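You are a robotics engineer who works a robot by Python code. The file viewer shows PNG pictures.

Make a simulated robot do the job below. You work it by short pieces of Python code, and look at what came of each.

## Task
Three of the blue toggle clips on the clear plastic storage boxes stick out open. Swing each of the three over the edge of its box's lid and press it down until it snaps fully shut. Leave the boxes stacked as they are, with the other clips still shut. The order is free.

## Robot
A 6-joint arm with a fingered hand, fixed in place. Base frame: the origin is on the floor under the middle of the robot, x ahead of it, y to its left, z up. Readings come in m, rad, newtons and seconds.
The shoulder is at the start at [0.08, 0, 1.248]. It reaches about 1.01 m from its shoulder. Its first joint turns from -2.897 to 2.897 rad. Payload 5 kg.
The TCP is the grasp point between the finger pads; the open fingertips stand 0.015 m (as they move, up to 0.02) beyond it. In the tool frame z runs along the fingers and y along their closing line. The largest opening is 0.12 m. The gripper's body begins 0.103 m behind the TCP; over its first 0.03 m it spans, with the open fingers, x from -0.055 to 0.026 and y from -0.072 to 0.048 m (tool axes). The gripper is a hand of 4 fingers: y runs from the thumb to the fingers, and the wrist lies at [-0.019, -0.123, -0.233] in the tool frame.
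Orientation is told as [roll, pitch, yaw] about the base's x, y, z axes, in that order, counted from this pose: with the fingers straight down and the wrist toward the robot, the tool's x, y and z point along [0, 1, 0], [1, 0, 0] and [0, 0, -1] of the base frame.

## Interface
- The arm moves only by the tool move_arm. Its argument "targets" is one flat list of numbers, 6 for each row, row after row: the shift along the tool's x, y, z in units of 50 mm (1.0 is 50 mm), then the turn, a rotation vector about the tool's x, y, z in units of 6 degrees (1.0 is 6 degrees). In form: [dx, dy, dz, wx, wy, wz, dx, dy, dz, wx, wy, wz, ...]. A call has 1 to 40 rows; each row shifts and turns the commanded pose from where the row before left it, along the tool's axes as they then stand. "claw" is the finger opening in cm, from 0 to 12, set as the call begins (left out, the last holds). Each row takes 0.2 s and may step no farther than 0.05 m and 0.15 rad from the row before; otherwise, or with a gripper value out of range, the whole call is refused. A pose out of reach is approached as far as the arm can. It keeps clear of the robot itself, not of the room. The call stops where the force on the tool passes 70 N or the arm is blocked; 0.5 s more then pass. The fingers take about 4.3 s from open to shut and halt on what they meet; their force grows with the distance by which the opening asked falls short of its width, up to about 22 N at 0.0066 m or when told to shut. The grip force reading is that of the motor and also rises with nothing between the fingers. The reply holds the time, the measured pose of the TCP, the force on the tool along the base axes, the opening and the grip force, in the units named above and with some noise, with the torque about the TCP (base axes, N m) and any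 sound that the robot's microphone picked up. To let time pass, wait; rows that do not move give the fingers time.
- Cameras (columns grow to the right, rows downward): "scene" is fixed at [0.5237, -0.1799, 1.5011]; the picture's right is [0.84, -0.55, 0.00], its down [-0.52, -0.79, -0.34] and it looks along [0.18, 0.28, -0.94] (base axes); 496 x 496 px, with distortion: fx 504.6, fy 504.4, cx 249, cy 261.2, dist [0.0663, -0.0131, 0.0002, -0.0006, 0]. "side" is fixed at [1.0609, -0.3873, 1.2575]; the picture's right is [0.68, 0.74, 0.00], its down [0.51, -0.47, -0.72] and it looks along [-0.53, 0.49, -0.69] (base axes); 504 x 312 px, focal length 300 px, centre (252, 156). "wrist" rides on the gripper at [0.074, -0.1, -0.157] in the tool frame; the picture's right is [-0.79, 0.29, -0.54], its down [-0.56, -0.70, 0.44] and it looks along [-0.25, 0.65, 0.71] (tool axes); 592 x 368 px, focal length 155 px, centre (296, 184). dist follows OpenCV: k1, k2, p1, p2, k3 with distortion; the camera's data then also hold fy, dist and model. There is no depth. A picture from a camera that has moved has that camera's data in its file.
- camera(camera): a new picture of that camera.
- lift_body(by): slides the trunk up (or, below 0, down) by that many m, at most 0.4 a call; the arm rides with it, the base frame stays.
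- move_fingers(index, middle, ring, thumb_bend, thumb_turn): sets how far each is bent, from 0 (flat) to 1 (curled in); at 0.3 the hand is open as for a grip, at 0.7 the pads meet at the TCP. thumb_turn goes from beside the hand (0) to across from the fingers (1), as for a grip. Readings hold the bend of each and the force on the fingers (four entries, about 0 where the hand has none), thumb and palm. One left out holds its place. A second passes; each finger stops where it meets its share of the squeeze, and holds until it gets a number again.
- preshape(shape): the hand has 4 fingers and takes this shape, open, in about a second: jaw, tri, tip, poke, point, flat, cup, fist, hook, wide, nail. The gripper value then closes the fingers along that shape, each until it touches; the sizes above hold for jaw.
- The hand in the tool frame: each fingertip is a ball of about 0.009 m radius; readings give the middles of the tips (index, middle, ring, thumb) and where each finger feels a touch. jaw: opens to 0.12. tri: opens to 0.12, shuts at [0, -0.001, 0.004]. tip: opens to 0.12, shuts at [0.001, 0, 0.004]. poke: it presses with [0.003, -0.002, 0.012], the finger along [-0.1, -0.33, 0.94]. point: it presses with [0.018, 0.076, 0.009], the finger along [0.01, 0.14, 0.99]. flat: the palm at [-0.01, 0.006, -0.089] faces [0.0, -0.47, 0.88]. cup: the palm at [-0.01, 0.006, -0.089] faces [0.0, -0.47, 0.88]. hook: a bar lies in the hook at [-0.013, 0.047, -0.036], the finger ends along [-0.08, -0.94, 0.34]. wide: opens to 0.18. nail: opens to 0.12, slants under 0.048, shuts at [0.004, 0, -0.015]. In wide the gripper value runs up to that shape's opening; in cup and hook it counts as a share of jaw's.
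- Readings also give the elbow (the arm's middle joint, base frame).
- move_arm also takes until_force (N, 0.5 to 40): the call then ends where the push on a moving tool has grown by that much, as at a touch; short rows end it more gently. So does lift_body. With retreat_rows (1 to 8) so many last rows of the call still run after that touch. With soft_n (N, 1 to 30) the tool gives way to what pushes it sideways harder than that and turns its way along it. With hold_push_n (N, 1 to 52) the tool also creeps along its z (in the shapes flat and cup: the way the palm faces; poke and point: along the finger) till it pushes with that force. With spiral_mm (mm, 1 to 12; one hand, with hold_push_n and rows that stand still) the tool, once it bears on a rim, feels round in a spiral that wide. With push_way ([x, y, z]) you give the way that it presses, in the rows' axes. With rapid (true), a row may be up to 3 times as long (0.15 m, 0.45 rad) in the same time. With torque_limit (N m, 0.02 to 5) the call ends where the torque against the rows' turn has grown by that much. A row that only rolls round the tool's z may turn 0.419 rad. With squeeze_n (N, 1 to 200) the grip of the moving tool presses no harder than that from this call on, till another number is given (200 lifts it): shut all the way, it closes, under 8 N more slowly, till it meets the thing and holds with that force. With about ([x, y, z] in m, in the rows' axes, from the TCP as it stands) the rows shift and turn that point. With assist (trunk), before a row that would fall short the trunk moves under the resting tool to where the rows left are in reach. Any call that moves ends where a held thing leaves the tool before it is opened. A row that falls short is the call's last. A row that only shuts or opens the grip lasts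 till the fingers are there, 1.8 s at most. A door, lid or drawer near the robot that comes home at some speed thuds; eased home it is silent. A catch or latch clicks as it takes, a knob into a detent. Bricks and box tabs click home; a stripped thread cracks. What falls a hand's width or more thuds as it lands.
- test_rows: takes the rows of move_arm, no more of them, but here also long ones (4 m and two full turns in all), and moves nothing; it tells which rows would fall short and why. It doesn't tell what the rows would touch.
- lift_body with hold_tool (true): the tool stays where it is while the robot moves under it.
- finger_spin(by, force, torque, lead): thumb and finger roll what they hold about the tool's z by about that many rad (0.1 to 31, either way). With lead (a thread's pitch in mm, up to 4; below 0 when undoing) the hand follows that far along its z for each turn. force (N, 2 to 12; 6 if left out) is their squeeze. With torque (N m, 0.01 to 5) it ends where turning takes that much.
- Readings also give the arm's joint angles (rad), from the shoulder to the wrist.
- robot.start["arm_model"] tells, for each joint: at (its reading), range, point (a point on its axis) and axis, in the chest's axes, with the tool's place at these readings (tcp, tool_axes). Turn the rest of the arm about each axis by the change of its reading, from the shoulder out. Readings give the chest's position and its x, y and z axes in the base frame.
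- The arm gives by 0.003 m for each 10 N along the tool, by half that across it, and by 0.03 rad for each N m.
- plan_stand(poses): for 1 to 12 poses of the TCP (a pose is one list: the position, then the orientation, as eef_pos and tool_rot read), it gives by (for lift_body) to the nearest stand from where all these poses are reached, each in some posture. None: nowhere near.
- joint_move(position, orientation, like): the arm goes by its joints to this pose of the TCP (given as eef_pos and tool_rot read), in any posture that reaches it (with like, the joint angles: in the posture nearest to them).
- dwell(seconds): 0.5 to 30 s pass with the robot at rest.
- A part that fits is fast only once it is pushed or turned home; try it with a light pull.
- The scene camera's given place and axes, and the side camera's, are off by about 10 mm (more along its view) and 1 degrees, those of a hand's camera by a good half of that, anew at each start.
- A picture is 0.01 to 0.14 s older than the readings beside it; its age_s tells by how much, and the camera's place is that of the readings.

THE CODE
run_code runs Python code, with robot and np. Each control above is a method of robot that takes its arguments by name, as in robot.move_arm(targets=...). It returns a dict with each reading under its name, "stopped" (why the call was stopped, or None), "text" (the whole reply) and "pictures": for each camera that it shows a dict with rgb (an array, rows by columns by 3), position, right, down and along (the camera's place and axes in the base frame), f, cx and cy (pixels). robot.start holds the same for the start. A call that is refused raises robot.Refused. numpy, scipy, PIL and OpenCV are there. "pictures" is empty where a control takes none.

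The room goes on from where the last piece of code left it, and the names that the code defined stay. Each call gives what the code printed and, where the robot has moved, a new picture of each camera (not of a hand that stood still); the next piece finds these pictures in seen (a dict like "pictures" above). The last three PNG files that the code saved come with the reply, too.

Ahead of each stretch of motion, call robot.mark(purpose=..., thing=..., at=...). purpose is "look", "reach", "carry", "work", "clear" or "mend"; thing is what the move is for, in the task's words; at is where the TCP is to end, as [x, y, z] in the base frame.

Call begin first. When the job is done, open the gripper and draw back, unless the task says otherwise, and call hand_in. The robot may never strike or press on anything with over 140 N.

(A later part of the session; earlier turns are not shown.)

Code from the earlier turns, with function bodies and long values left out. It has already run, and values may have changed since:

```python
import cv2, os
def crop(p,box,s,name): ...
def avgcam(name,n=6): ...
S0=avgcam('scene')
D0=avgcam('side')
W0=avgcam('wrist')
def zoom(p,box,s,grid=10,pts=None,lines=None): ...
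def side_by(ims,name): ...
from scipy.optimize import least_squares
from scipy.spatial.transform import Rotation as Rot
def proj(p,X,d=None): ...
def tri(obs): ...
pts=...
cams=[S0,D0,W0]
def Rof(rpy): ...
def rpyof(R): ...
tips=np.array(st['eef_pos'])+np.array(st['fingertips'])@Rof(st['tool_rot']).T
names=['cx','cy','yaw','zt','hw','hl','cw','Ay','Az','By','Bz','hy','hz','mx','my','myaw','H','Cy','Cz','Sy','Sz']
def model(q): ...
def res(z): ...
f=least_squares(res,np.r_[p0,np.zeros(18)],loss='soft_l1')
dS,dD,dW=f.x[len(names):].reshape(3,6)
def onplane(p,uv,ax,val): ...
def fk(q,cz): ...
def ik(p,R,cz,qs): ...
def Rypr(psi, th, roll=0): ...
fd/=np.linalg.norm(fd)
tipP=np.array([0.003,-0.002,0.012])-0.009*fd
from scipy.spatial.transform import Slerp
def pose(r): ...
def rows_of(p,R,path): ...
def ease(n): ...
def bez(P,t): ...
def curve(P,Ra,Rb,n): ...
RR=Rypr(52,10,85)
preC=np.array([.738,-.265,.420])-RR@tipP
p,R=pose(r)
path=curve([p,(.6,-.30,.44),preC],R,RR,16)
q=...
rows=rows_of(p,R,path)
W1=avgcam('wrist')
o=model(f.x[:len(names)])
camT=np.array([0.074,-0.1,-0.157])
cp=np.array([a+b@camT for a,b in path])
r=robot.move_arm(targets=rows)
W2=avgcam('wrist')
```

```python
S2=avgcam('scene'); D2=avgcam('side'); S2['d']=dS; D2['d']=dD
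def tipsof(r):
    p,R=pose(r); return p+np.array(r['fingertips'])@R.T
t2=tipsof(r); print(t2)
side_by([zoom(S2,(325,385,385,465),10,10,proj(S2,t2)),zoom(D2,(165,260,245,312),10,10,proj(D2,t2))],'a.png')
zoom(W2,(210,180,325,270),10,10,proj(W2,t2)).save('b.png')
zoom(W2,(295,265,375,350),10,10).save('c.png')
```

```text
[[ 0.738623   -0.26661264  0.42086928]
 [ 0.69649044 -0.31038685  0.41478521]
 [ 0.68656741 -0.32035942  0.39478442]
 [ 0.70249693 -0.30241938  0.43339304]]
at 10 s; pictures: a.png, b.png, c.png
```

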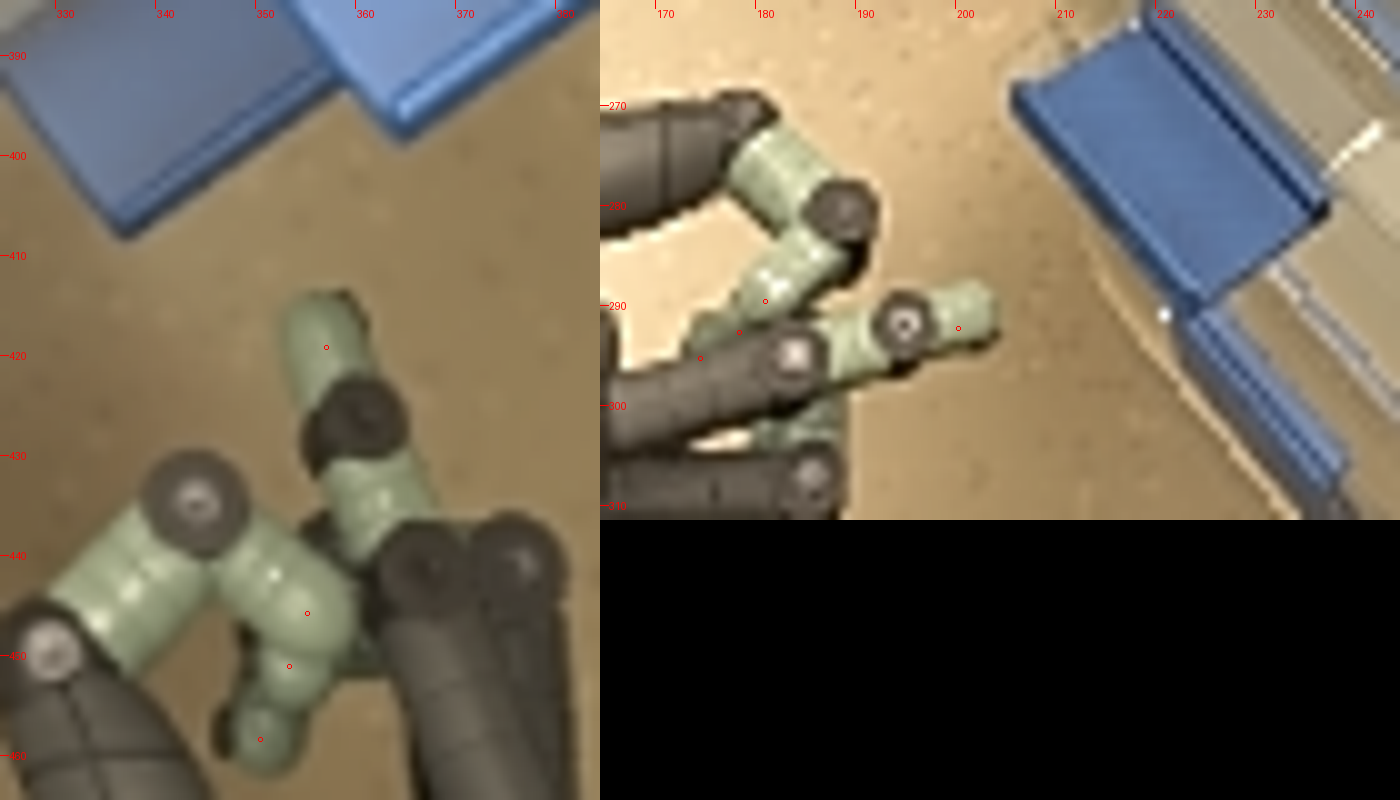

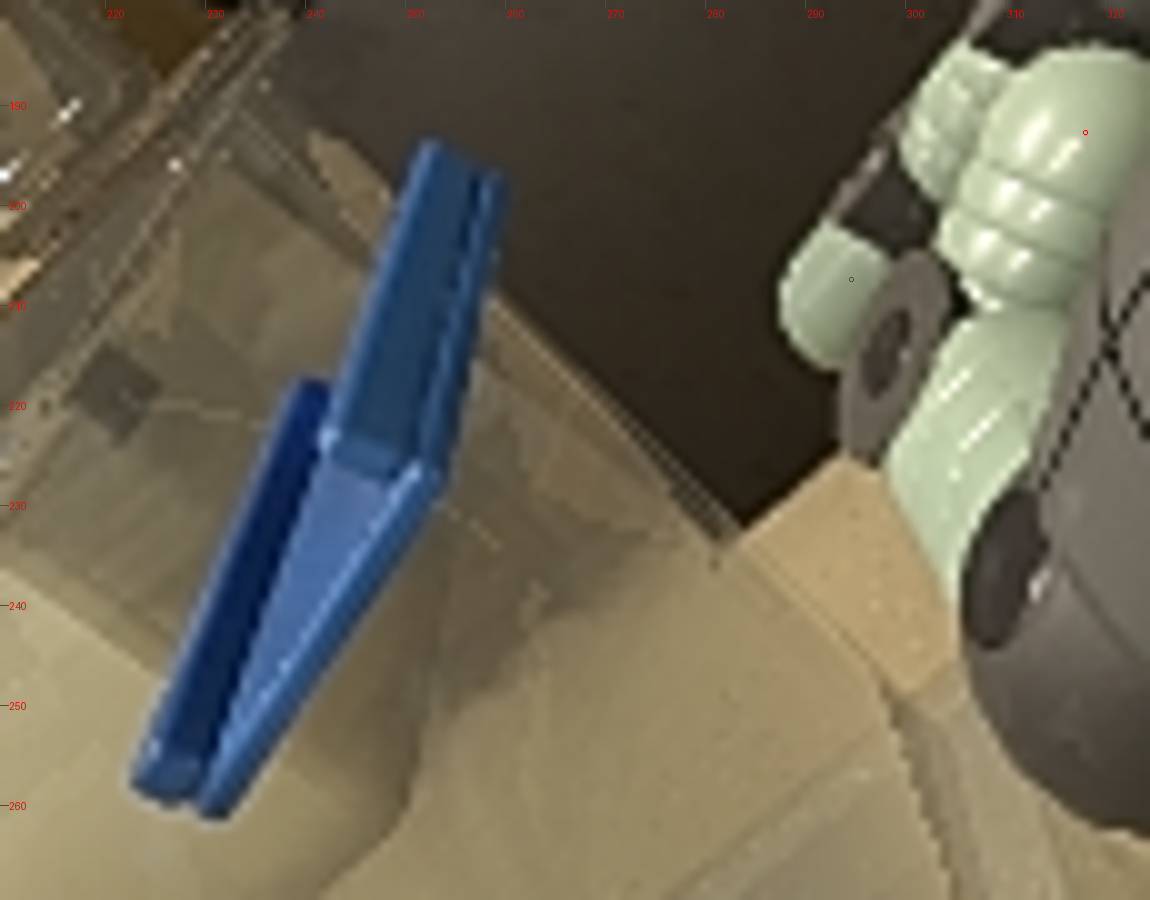

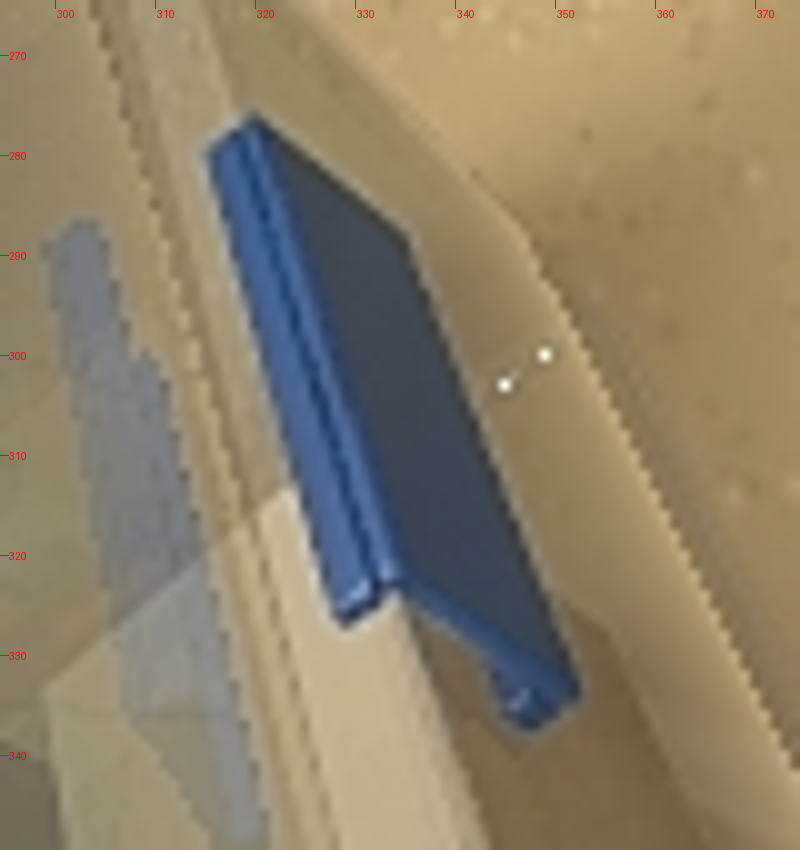

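```python
N2=['cx','cy','yaw','H','z0','hw','hl','cw','hs','hh','L','t','lip','a0','k','aA','aB','aC','mx','my','bx','by']
i2=np.array([.75,.015,0,.243,0,.1455,.197,.039,.196,-.042,.047,.007,.012,.003,.011,1.3,1.3,1.3,0,0,0,0])
def boxpt(g,lev,x,y,h):
    off={3:(0,0),2:(g['mx'],g['my']),1:(g['bx'],g['by'])}[lev]
    return np.array([g['cx']+off[0],g['cy']+off[1],g['z0']+lev*g['H']])+Rot.from_euler('z',g['yaw']).apply([x,y,h])
def clippt(g,lev,sg,al,x,a,b):
    return boxpt(g,lev,x,sg*(g['hs']+a*np.sin(al)+b*np.cos(al)),g['hh']+a*np.cos(al)-b*np.sin(al))
def model2(q):
    g=dict(zip(N2,q)); o={}
    for n,sx,sy in [('NL',-1,1),('FL',1,1),('FR',1,-1),('NR',-1,-1)]: o[n]=boxpt(g,3,sx*g['hw'],sy*g['hl'],0)
    prof={'P1':(g['L'],g['t']),'P2':(g['L'],g['t']-g['lip']),'P3':(-g['a0'],g['t']),'P4':(-g['a0'],g['t']-g['k']),'lip':(g['L']-.0015,g['t']-g['lip']),'h':(0,g['t']-g['k']),'':(g['L'],g['t']-g['lip']/2)}
    for n,lev,sg,al in [('A',3,-1,g['aA']),('B',3,1,g['aB']),('C',2,-1,g['aC']),('M_L',2,1,0),('Z',1,-1,0)]:
        for pn,(a,b) in prof.items():
            for s,e in((1,'F'),(-1,'N')): o[n+'_'+pn+e]=clippt(g,lev,sg,al,s*g['cw'],a,b)
    return o
obs=[(c,i,k,u) for k,v in pts.items() for i,(c,u) in enumerate(zip(cams,v)) if u is not None]
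obs+=[(W2,2,k,u) for k,u in {'C_P2F':(252.3,193.2),'C_P1F':(260.3,197.3),'C_P2N':(241.7,222.3),'C_P1N':(254.3,227.3),'C_P3N':(232,261.7),'C_P4N':(222.2,257.8),'Z_P1F':(320,275.5),'Z_P2F':(315,279.5),'Z_P3F':(335.2,287.8),'Z_P1N':(334.5,322),'Z_P2N':(328,326),'Z_P3N':(352.7,334.5),'Z_P4N':(347,338)}.items()]
obs+=[(W1,2,k,u) for k,u in {'C_P2F':(318.3,111.3),'C_P1N':(310.3,130.5),'C_P3N':(292,121)}.items()]
obs+=[(D0,1,k,u) for k,u in {'C_P1F':(222.7,291.7),'C_P3F':(236.7,281.7),'C_P1N':(205.5,270.8),'A_P1F':(215.5,244.3),'A_P3F':(232.7,234),'A_P1N':(193.3,220.8)}.items()]
obs+=[(S0,0,'C_P1N',(337,408.8)),(S0,0,'A_P1N',(364.7,399)),(S0,0,'B_P3N',(213.7,190.5)),(W0,2,'A_P1N',(281.5,161.7)),(W0,2,'B_P3N',(135.5,60.3))]
def res2(z):
    o=model2(z[:len(N2)]); g=dict(zip(N2,z)); ds=z[len(N2):].reshape(3,6); r=[]
    for c,i,k,u in obs: r+=list((proj(c,o[k],ds[i])[0]-u)/.6)
    for d,s in zip(ds,[1,1,.55]): r+=list(d[:3]/(np.array([.005,.005,.009])*s))+list(d[3:]/(.01*s))
    r+=list((proj(D0,tips[:3],ds[1])-np.array([(126.5,116.5),(116.5,122),(105,124.5)])).ravel()/2)
    r+=list((proj(W0,tips[[0,1,3]],ds[2])-np.array([(305.5,171.5),(316,179.5),(276,273)])).ravel()/2.)
    r+=list((proj(S2,t2,ds[0])-np.array([(356.7,418),(353.7,451),(351,458),(355.3,445.3)])).ravel()/.8)
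    r+=list((proj(D2,t2[0],ds[1])[0]-(200.7,291))/.8)+list((proj(W2,t2[0],ds[2])[0]-(294,209))/1.2)
    r+=[g['z0']/.004,g['mx']/.003,g['my']/.003,g['bx']/.003,g['by']/.003]
    return np.array(r)
f2=least_squares(res2,np.r_[i2,dS,dD,dW],loss='soft_l1')
sd=np.sqrt(np.diag(np.linalg.inv(f2.jac.T@f2.jac)))
print({n:(round(a,4),round(b,4)) for n,a,b in zip(N2,f2.x.tolist(),sd.tolist())})
g=dict(zip(N2,f2.x)); dS,dD,dW=f2.x[len(N2):].reshape(3,6); print(dS,dD,dW,np.sqrt(np.mean(f2.fun**2)),np.abs(f2.fun).max())
for c in (S0,S2): c['d']=dS
for c in (D0,D2): c['d']=dD
for c in (W0,W1,W2): c['d']=dW
for al in (75,60,45,30,15,0): print(al,clippt(g,2,-1,np.radians(al),0,g['L']-.011,g['t']+.009).round(4),clippt(g,2,-1,np.radians(al),0,g['L'],g['t']).round(4))
```

```text
{'cx': (0.7504, 0.0015), 'cy': (0.0139, 0.0014), 'yaw': (-0.0001, 0.0038), 'H': (0.2444, 0.0011), 'z0': (-0.0022, 0.0028), 'hw': (0.1454, 0.0008), 'hl': (0.1966, 0.001), 'cw': (0.039, 0.0003), 'hs': (0.1923, 0.0012), 'hh': (-0.0396, 0.0017), 'L': (0.0485, 0.0005), 't': (0.012, 0.0013), 'lip': (0.0132, 0.0006), 'a0': (0.0019, 0.0007), 'k': (0.0117, 0.0006), 'aA': (1.2723, 0.0256), 'aB': (1.2731, 0.0359), 'aC': (1.2991, 0.0137), 'mx': (0.0001, 0.0008), 'my': (-0.0002, 0.0007), 'bx': (-0.0004, 0.0016), 'by': (-0.0, 0.0014)}
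[ 0.0006979   0.00057213  0.00660893 -0.00110935 -0.00805873 -0.00351371] [ 3.99199142e-03  3.09820546e-03 -1.99706889e-03  9.11121683e-03
 -5.31233036e-03 -6.73593433e-05] [-0.00058452  0.00510925  0.00713443  0.01250811  0.0033063   0.00023958] 0.6182454931571065 2.324424449642919
75 [ 0.7505 -0.2202  0.4365] [ 0.7505 -0.2285  0.4481]
60 [ 0.7505 -0.2215  0.4477] [ 0.7505 -0.2266  0.461 ]
45 [ 0.7505 -0.2199  0.4588] [ 0.7505 -0.2213  0.4729]
30 [ 0.7505 -0.2155  0.4691] [ 0.7505 -0.2132  0.4831]
15 [ 0.7505 -0.2085  0.4779] [ 0.7505 -0.2027  0.4908]
0 [ 0.7505 -0.1995  0.4846] [ 0.7505 -0.1905  0.4956]
at 10 s; pictures: none, as the robot has not moved
```

```python
tipP=np.array(r['fingertips'][0])
def ballat(lev,sg,al,back=.011): return clippt(g,lev,sg,np.radians(al),0,g['L']-back,g['t']+.009)
def show(r):
    print('t',r['time'],'tip',tipsof(r)[0].round(4),'F',r['wrist_force'],'ff',r['finger forces'],'bend',r['bend'],'stop',r['stopped'])
    for l in r['text'].split('\n'):
        if l.split(':')[0] not in ('time','eef_pos','tool_rot','wrist_force','grip_width','gripper_force','shape','bend','finger forces','fingertips','joint angles','elbow','trunk travel left (down, up)','chest position','chest axes'): print('  ',l)
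def go(path,**k):
    global r
    p,R=pose(r); r=robot.move_arm(targets=rows_of(p,R,path),**k); show(r); return r
def tp(pts_,R): return [(np.array(x)-R@tipP,R) for x in pts_]
u=ballat(2,-1,84)
robot.mark(purpose='reach',thing='open clip on the middle box',at=(u-RR@tipP).tolist())
t0=tipsof(r)[0]
go(tp([bez([t0,(u[0],u[1]-.008,.421),u],t) for t in ease(5)],RR))
robot.mark(purpose='work',thing='open clip on the middle box',at=(ballat(2,-1,0)-RR@tipP).tolist())
go(tp([ballat(2,-1,a) for a in np.linspace(78,0,14)],RR),until_force=4)
def clipl(c,lev,sg,al):
    prof=[(g['L'],g['t']-g['lip']),(g['L'],g['t']),(-g['a0'],g['t']),(-g['a0'],g['t']-g['k'])]
    return [proj(c,[clippt(g,lev,sg,np.radians(al),s*g['cw'],a,b) for a,b in prof]) for s in(1,-1)]
W3=avgcam('wrist',3); W3['d']=dW
zoom(W3,(245,170,345,280),9,10,None,clipl(W3,2,-1,0)).save('a.png')
```

```text
t 11.8 tip [ 0.749  -0.2169  0.4306] F [0.3, 0.4, -0.9] ff [0.0, 0.0, 0.0, 0.0, 0.0, 0.1] bend [0.71, 0.93, 0.95, 1.0, 1.0] stop None
   torque: [0.04, -0.02, -0.01]
   joints allow a turn about the tool's z of: [2.094, -0.524]
t 15.1 tip [ 0.7496 -0.1995  0.4842] F [1.2, -0.3, 1.0] ff [0.9, 0.1, 0.0, 0.0, 0.0, 0.0] bend [0.71, 0.93, 0.95, 1.0, 1.0] stop None
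   torque: [0.02, 0.0, 0.04]
   touch: [[0.0047, -0.0039, 0.009], -, -, -]
   joints allow a turn about the tool's z of: [2.269, -0.873]
   heard: click
at 15 s; pictures: scene, wrist, side, a.png
```

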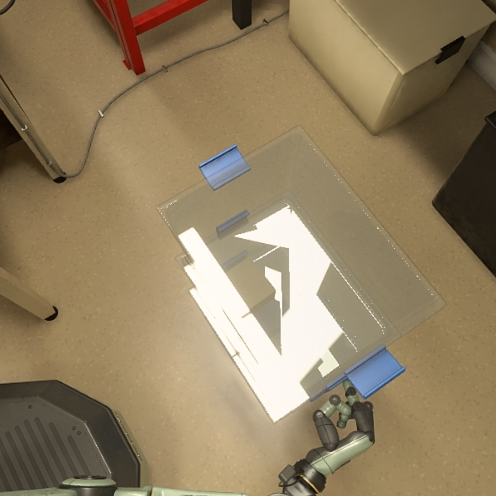

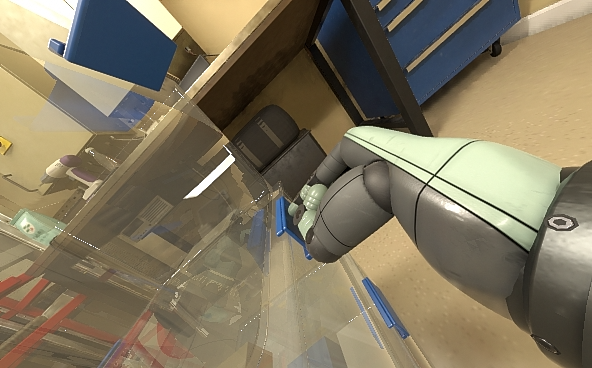

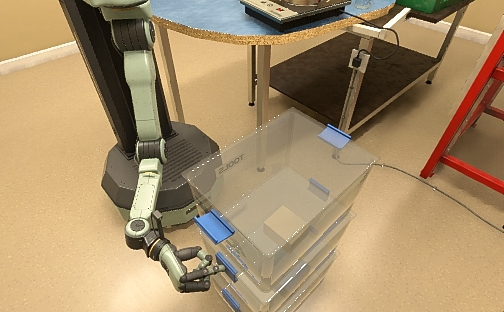

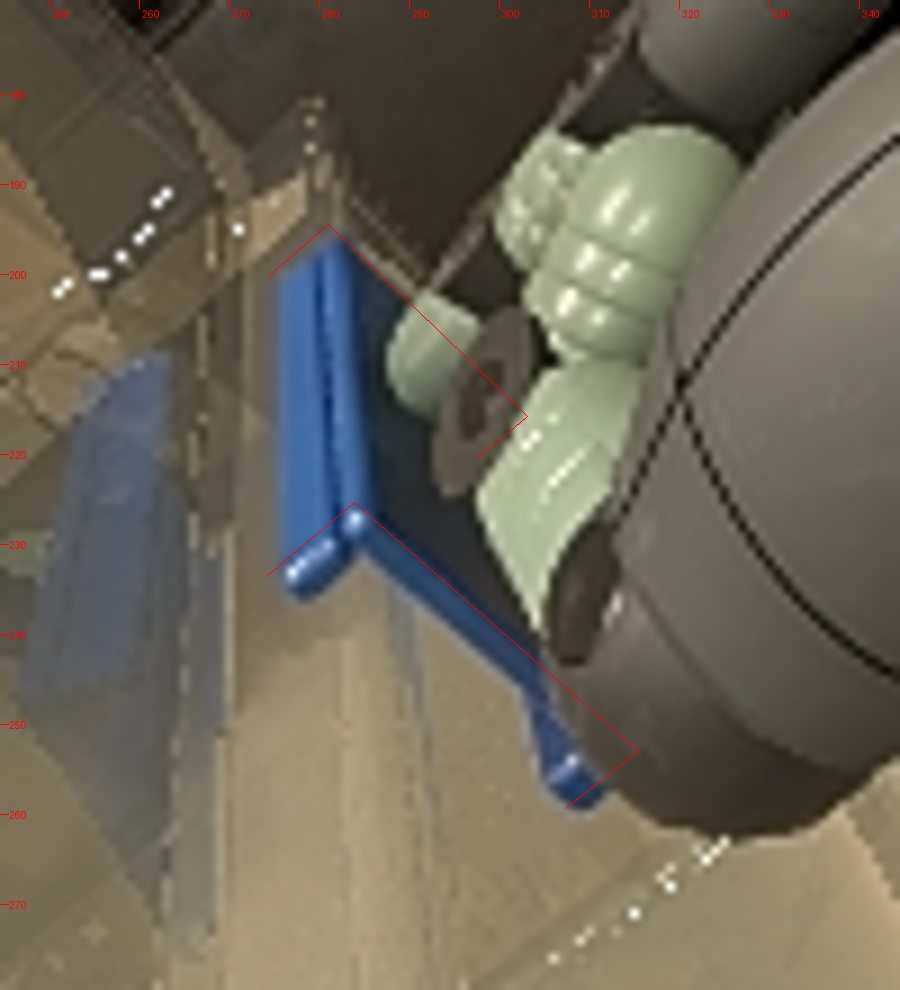

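```python
t0=tipsof(r)[0]
robot.mark(purpose='work',thing='open clip on the middle box',at=(t0+[0,.002,0]-RR@tipP).tolist())
go(tp([t0+[0,d,0] for d in (.0007,.0014,.002,.002,.002)],RR),until_force=4)
W4=avgcam('wrist',3); W4['d']=dW
side_by([zoom(W4,(245,170,345,280),9,10,None,clipl(W4,2,-1,0)),zoom(W4,(345,260,425,350),9,10,None,clipl(W4,1,-1,0))],'a.png')
```

```text
t 16.6 tip [ 0.75   -0.1985  0.4819] F [0.3, -1.3, 0.7] ff [1.3, 0.0, 0.0, 0.0, 0.0, 0.0] bend [0.71, 0.93, 0.95, 1.0, 1.0] stop None
   mean force: [0.44, -1.55, 0.48]
   torque: [0.02, 0.0, -0.05]
   touch: [[0.0056, -0.0024, 0.0098], -, -, -]
   joints allow a turn about the tool's z of: [2.269, -0.873]
at 17 s; pictures: scene, wrist, side, a.png
```

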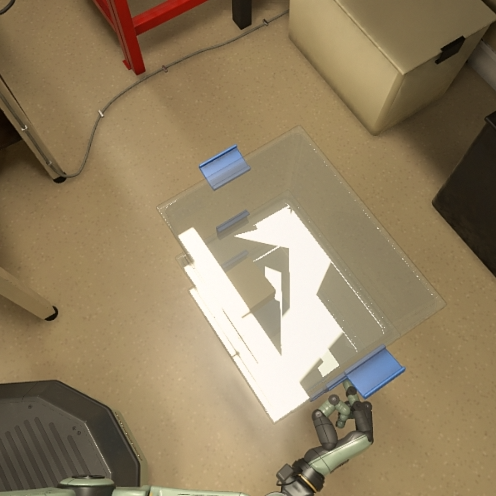

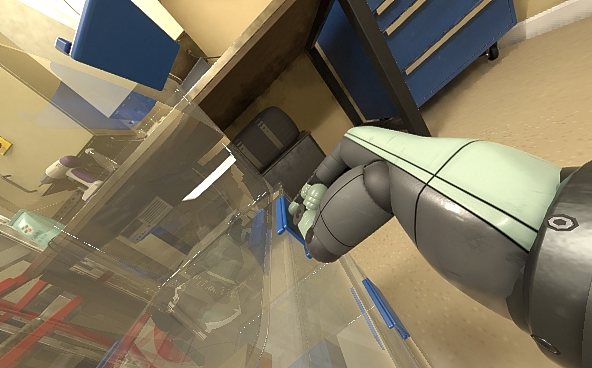

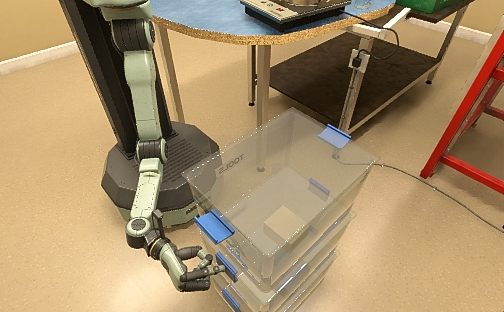

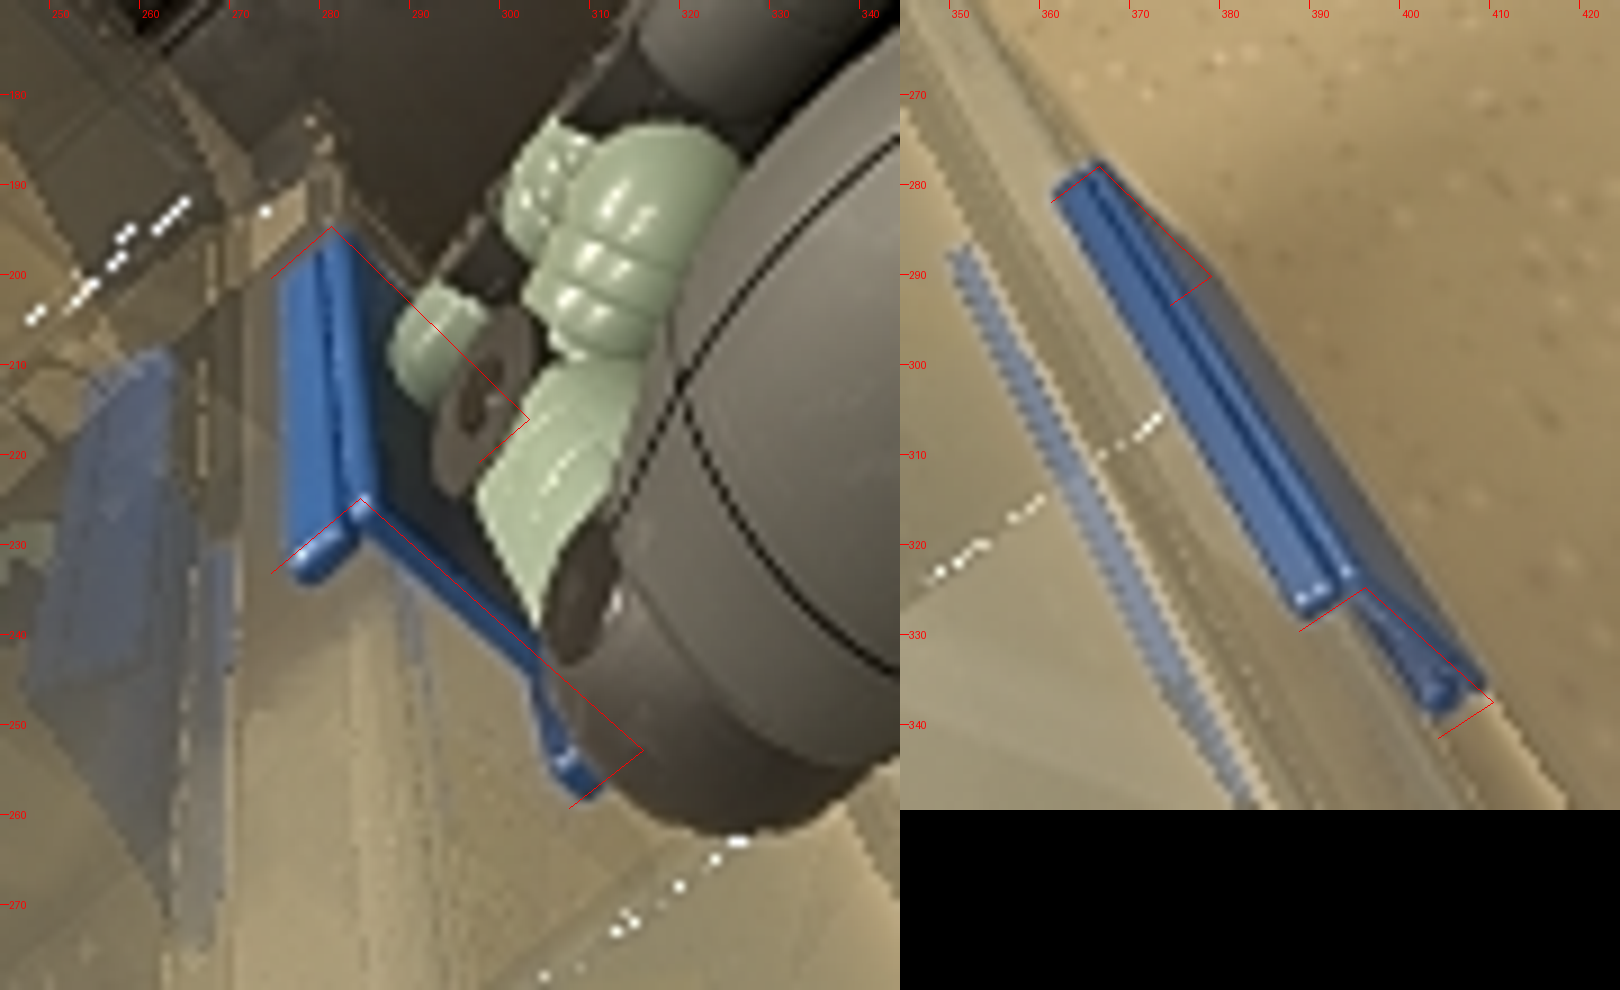

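```python
def shift(a,b,box):
    def ch(p):
        x=p['rgb'][box[1]:box[3],box[0]:box[2]].astype(np.float32); return (x[...,2]-x[...,0])/(x.sum(2)+30)
    M=np.eye(2,3,dtype=np.float32)
    _,M=cv2.findTransformECC(ch(a),ch(b),M,cv2.MOTION_TRANSLATION,(3,100,1e-6),None,3); return M[:,2].round(2)
S4=avgcam('scene'); D4=avgcam('side'); S4['d']=dS; D4['d']=dD
print('B',shift(S0,S4,(192,138,256,196)),shift(D0,D4,(312,118,356,153)),'ML',shift(S0,S4,(210,204,254,236)),shift(D0,D4,(303,173,335,205)))
side_by([zoom(D4,(200,240,260,312),13,10,None,clipl(D4,2,-1,0)+clipl(D4,1,-1,0)),zoom(S4,(300,360,365,415),13,10,None,clipl(S4,2,-1,0)+clipl(S4,1,-1,0))],'a.png')
c=robot.camera(camera='wrist'); print(c['text'])
print(W3['position'],W4['position'])
```

```text
B [-0.08 -0.02] [ 0.05 -0.04] ML [-0.13  0.02] [ 0.05 -0.04]
taken
[ 0.5752 -0.2498  0.5707] [ 0.5742 -0.2475  0.5701]
at 17 s; pictures: a.png
```

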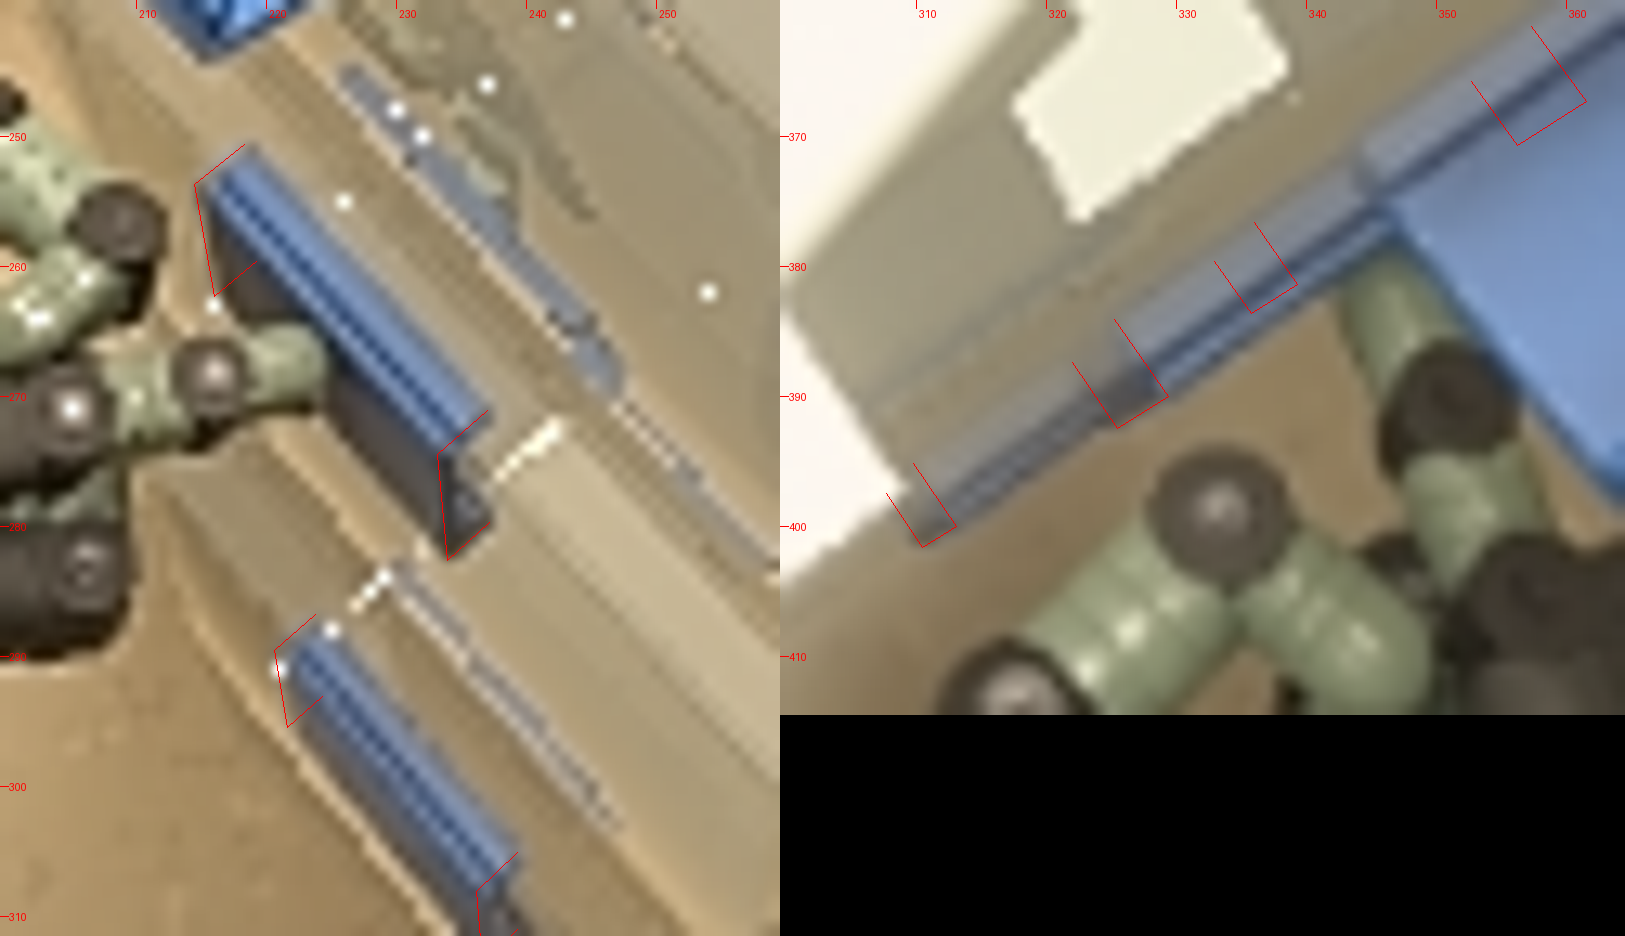

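```python
p,R=pose(r)
robot.mark(purpose='work',thing='open clip on the middle box',at=(p+[0,.003,0]).tolist())
go([(p+[0,d,0],R) for d in (.0006,.0012,.0018,.0024,.003,.003,.003)],until_force=3)
W5=avgcam('wrist',3); W5['d']=dW
S5=avgcam('scene'); D5=avgcam('side'); S5['d']=dS; D5['d']=dD
print('B',shift(S0,S5,(192,138,256,196)),shift(D0,D5,(312,118,356,153)),'ML',shift(S0,S5,(210,204,254,236)),shift(D0,D5,(303,173,335,205)))
print(W5['position'])
side_by([zoom(W5,(245,170,345,280),9,10,None,clipl(W5,2,-1,0)),zoom(D5,(200,240,260,312),13,10,None,clipl(D4,2,-1,0)+clipl(D4,1,-1,0))],'a.png')
```

```text
t 18.0 tip [ 0.7495 -0.1978  0.4833] F [0.8, -3.1, -0.3] ff [2.8, 0.0, 0.0, 0.0, 0.0, 0.0] bend [0.71, 0.93, 0.95, 1.0, 1.0] stop stopped in row 4: the force on the tool changed by as much as was asked; the commanded pose now lies on the row's line, as far along as the tool got
   torque: [-0.01, 0.02, -0.03]
   touch: [[0.0053, -0.0029, 0.0095], -, -, -]
   joints allow a turn about the tool's z of: [2.269, -0.873]
   stopped in row 4: the force on the tool changed by as much as was asked; the commanded pose now lies on the row's line, as far along as the tool got
B [-0.1  -0.07] [ 0.07 -0.05] ML [-0.19 -0.04] [ 0.04 -0.12]
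[ 0.5743 -0.2473  0.57  ]
at 18 s; pictures: scene, wrist, side, a.png
```

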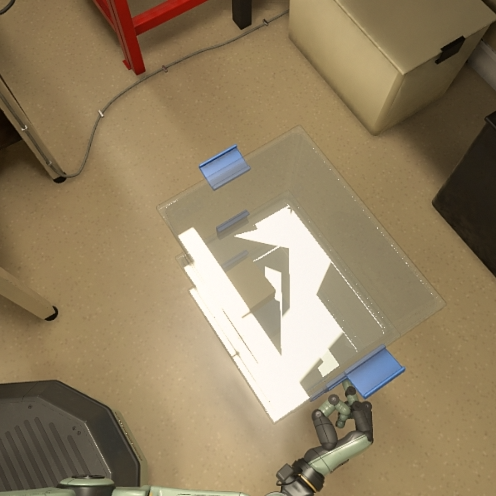

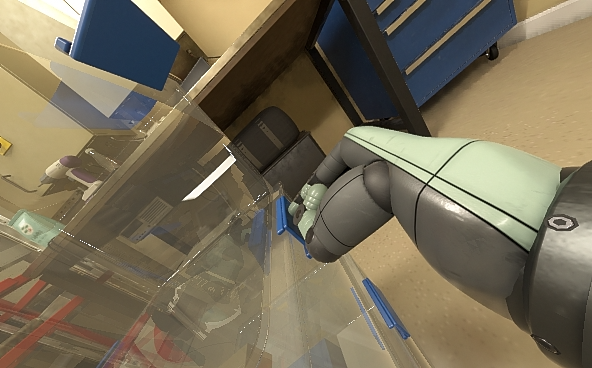

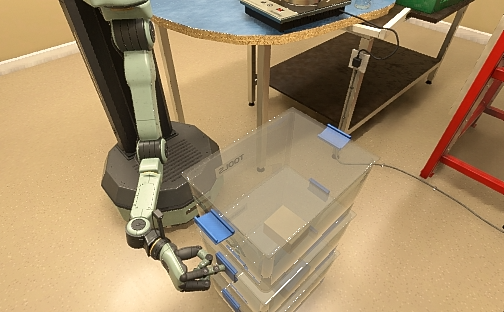

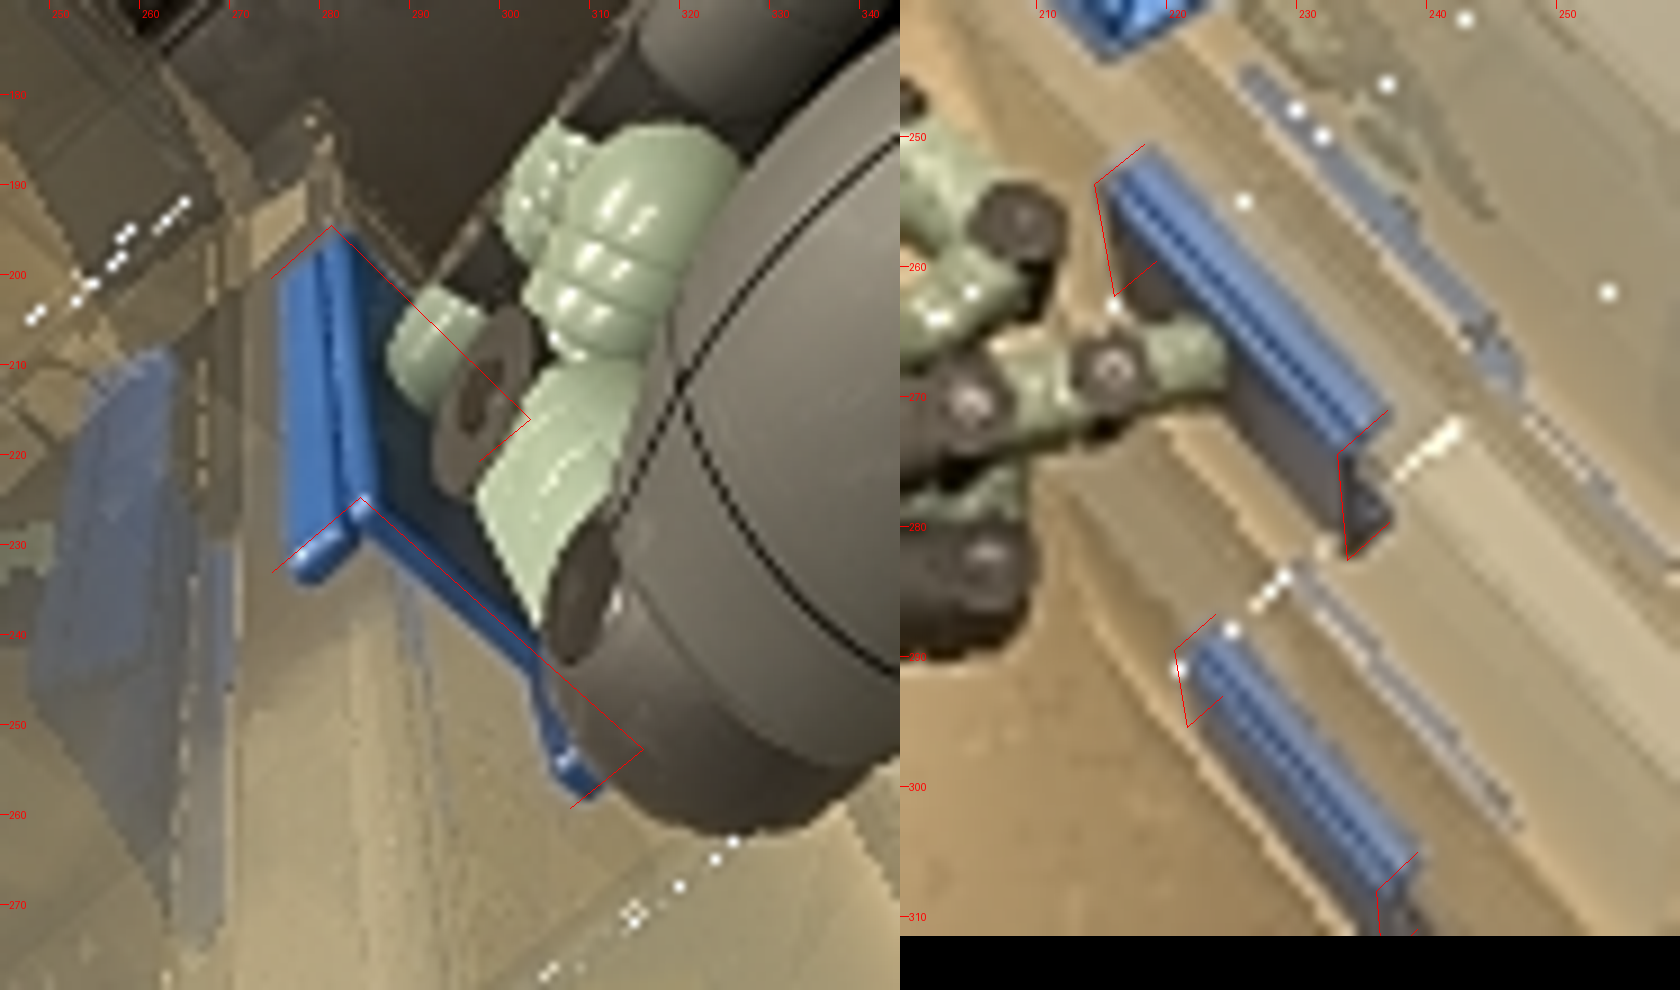

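```python
print('thumb knuckle',tri([(S4,np.array((333.5,399))),(D4,np.array((208.5,257.5)))])[0].round(3))
t0=tipsof(r)[0]
dx=np.array([.004,0,0])
u=ballat(3,-1,84)+dx
robot.mark(purpose='reach',thing='open clip on the right of the top box',at=(u-RR@tipP).tolist())
go(tp([bez([t0,t0+[0,-.04,.0],u+[0,-.012,-.08],u],t) for t in ease(11)],RR))
if r['stopped'] is None:
    e=ballat(3,-1,0)+dx+[0,.002,0]
    robot.mark(purpose='work',thing='open clip on the right of the top box',at=(e-RR@tipP).tolist())
    go(tp([ballat(3,-1,a)+dx for a in np.linspace(78,0,14)]+[e,e,e],RR),until_force=5)
W6=avgcam('wrist',3); W6['d']=dW
S6=avgcam('scene'); D6=avgcam('side'); S6['d']=dS; D6['d']=dD
print('B',shift(S0,S6,(192,138,256,196)),shift(D0,D6,(312,118,356,153)),'ML',shift(S0,S6,(210,204,254,236)),shift(D0,D6,(303,173,335,205)))
side_by([zoom(W6,(245,170,345,280),9,10,None,clipl(W6,3,-1,0)),zoom(D6,(190,190,260,312),9,10,None,clipl(D6,3,-1,0)+clipl(D6,2,-1,0)+clipl(D6,1,-1,0))],'a.png')
```

```text
thumb knuckle [ 0.708 -0.208  0.493]
t 20.6 tip [ 0.7555 -0.218   0.6734] F [0.6, 0.5, 0.0] ff [0.0, 0.0, 0.0, 0.1, 0.1, 0.0] bend [0.71, 0.93, 0.95, 1.0, 1.0] stop None
   torque: [0.0, 0.04, 0.02]
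   joints allow a turn about the tool's z of: [1.571, -1.571]
t 24.3 tip [ 0.7539 -0.1964  0.7306] F [-1.4, 0.1, 0.0] ff [0.6, 0.0, 0.0, 0.0, 0.1, 0.0] bend [0.71, 0.93, 0.95, 1.0, 1.0] stop None
   mean force: [-0.46, -0.95, 0.15]
   torque: [-0.01, -0.05, 0.02]
   touch: [[0.0046, -0.0026, 0.01], -, -, -]
   joints allow a turn about the tool's z of: [1.396, -1.92]
   heard: click
B [-0.48 -1.01] [ 0.55 -0.27] ML [-0.27 -0.06] [ 0.04 -0.12]
at 24 s; pictures: scene, wrist, side, a.png
```

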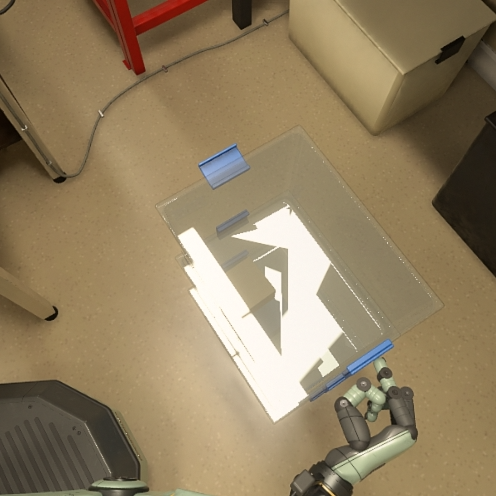

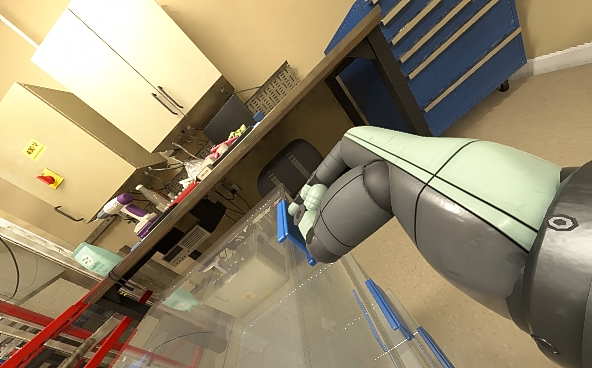

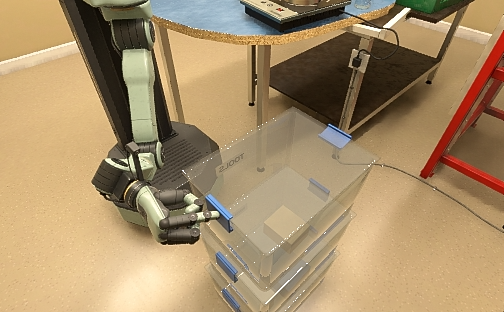

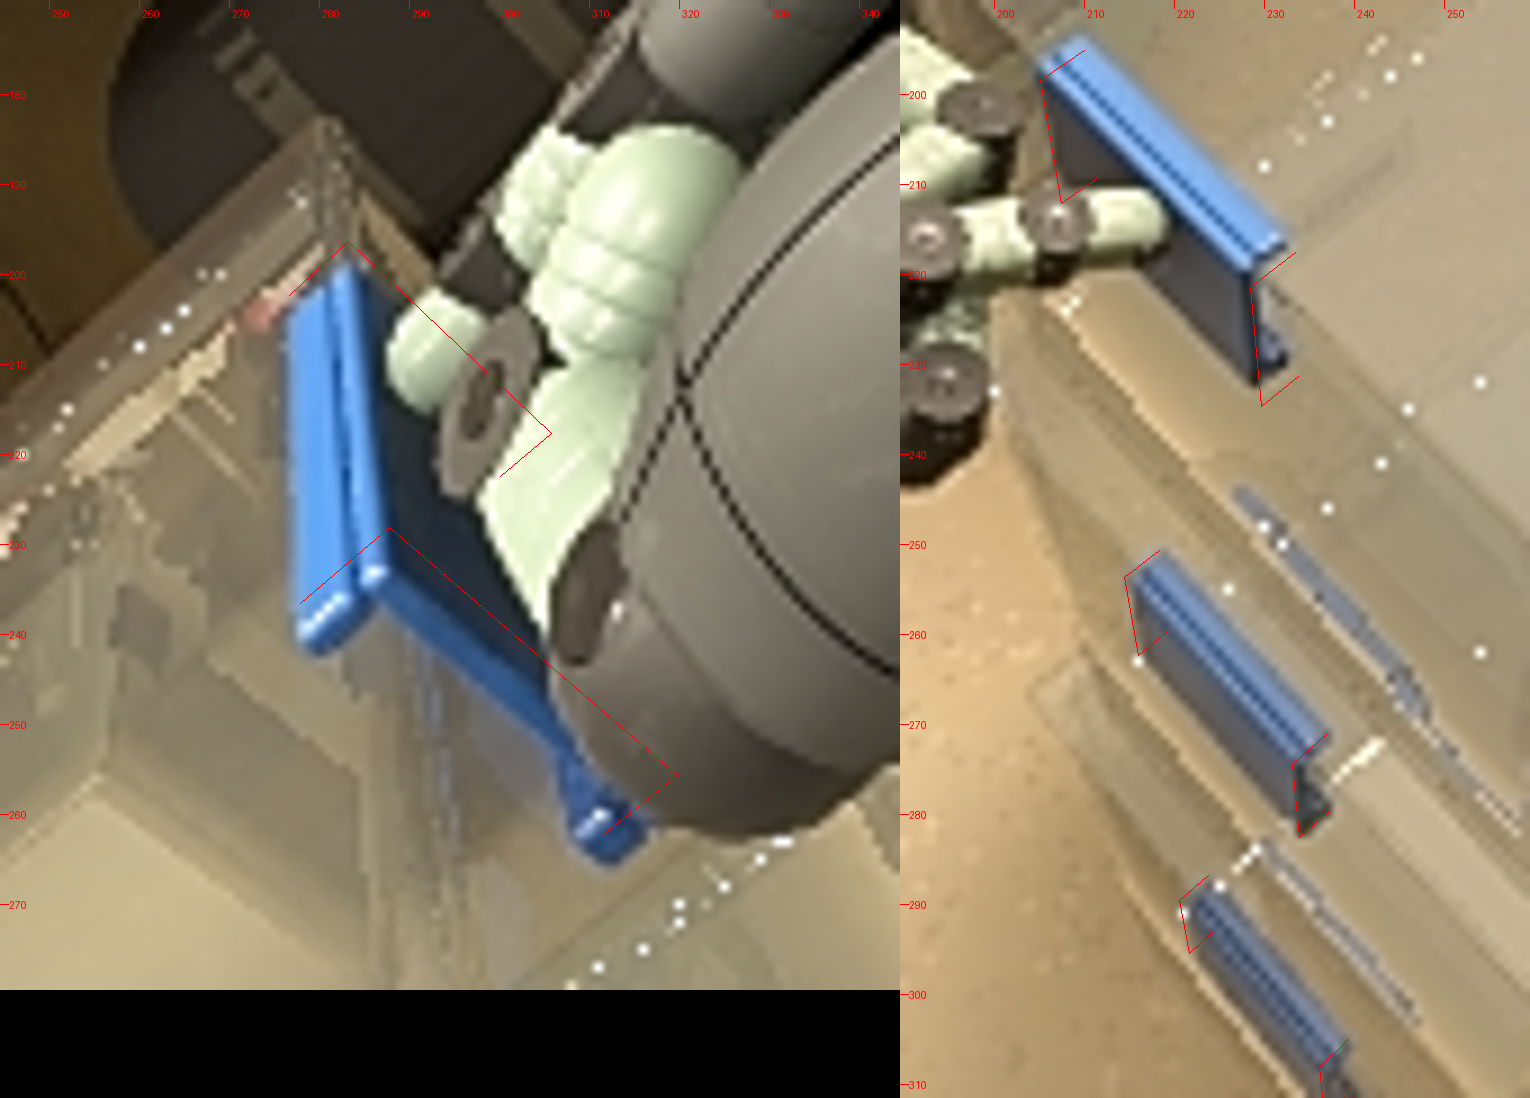

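```python
p,R=pose(r)
side_by([zoom(S6,(325,335,425,440),9,10,proj(S6,tipsof(r))),zoom(D6,(135,175,235,255),9,10,proj(D6,tipsof(r)))],'a.png')
p2=np.array([0.7349,-0.269,0.4173]); R2=Rof([1.396,-0.085,-0.654])
for n,a,b in [('midPIP',(376,441),(185.5,306.5)),('idxPIP',(367.3,441.5),(184,295)),('idxDIP',(360.3,426.5),(194.8,291.8)),('thumbIP',(344,435),(188.7,280.7))]:
    X,e=tri([(S2,np.array(a)),(D2,np.array(b))]); print(n,(R2.T@(X-p2)).round(3),e.round(1))
```

```text
midPIP [-0.003  0.038 -0.035] [-0.1 -0.2 -0.3  0.1]
idxPIP [ 0.019  0.018 -0.041] [-0.1 -0.3 -0.4  0.1]
idxDIP [ 0.012  0.006 -0.013] [-0.  -0.1 -0.2  0. ]
thumbIP [ 0.011 -0.026 -0.031] [-0.  -0.1 -0.2  0.1]
at 24 s; pictures: a.png
```

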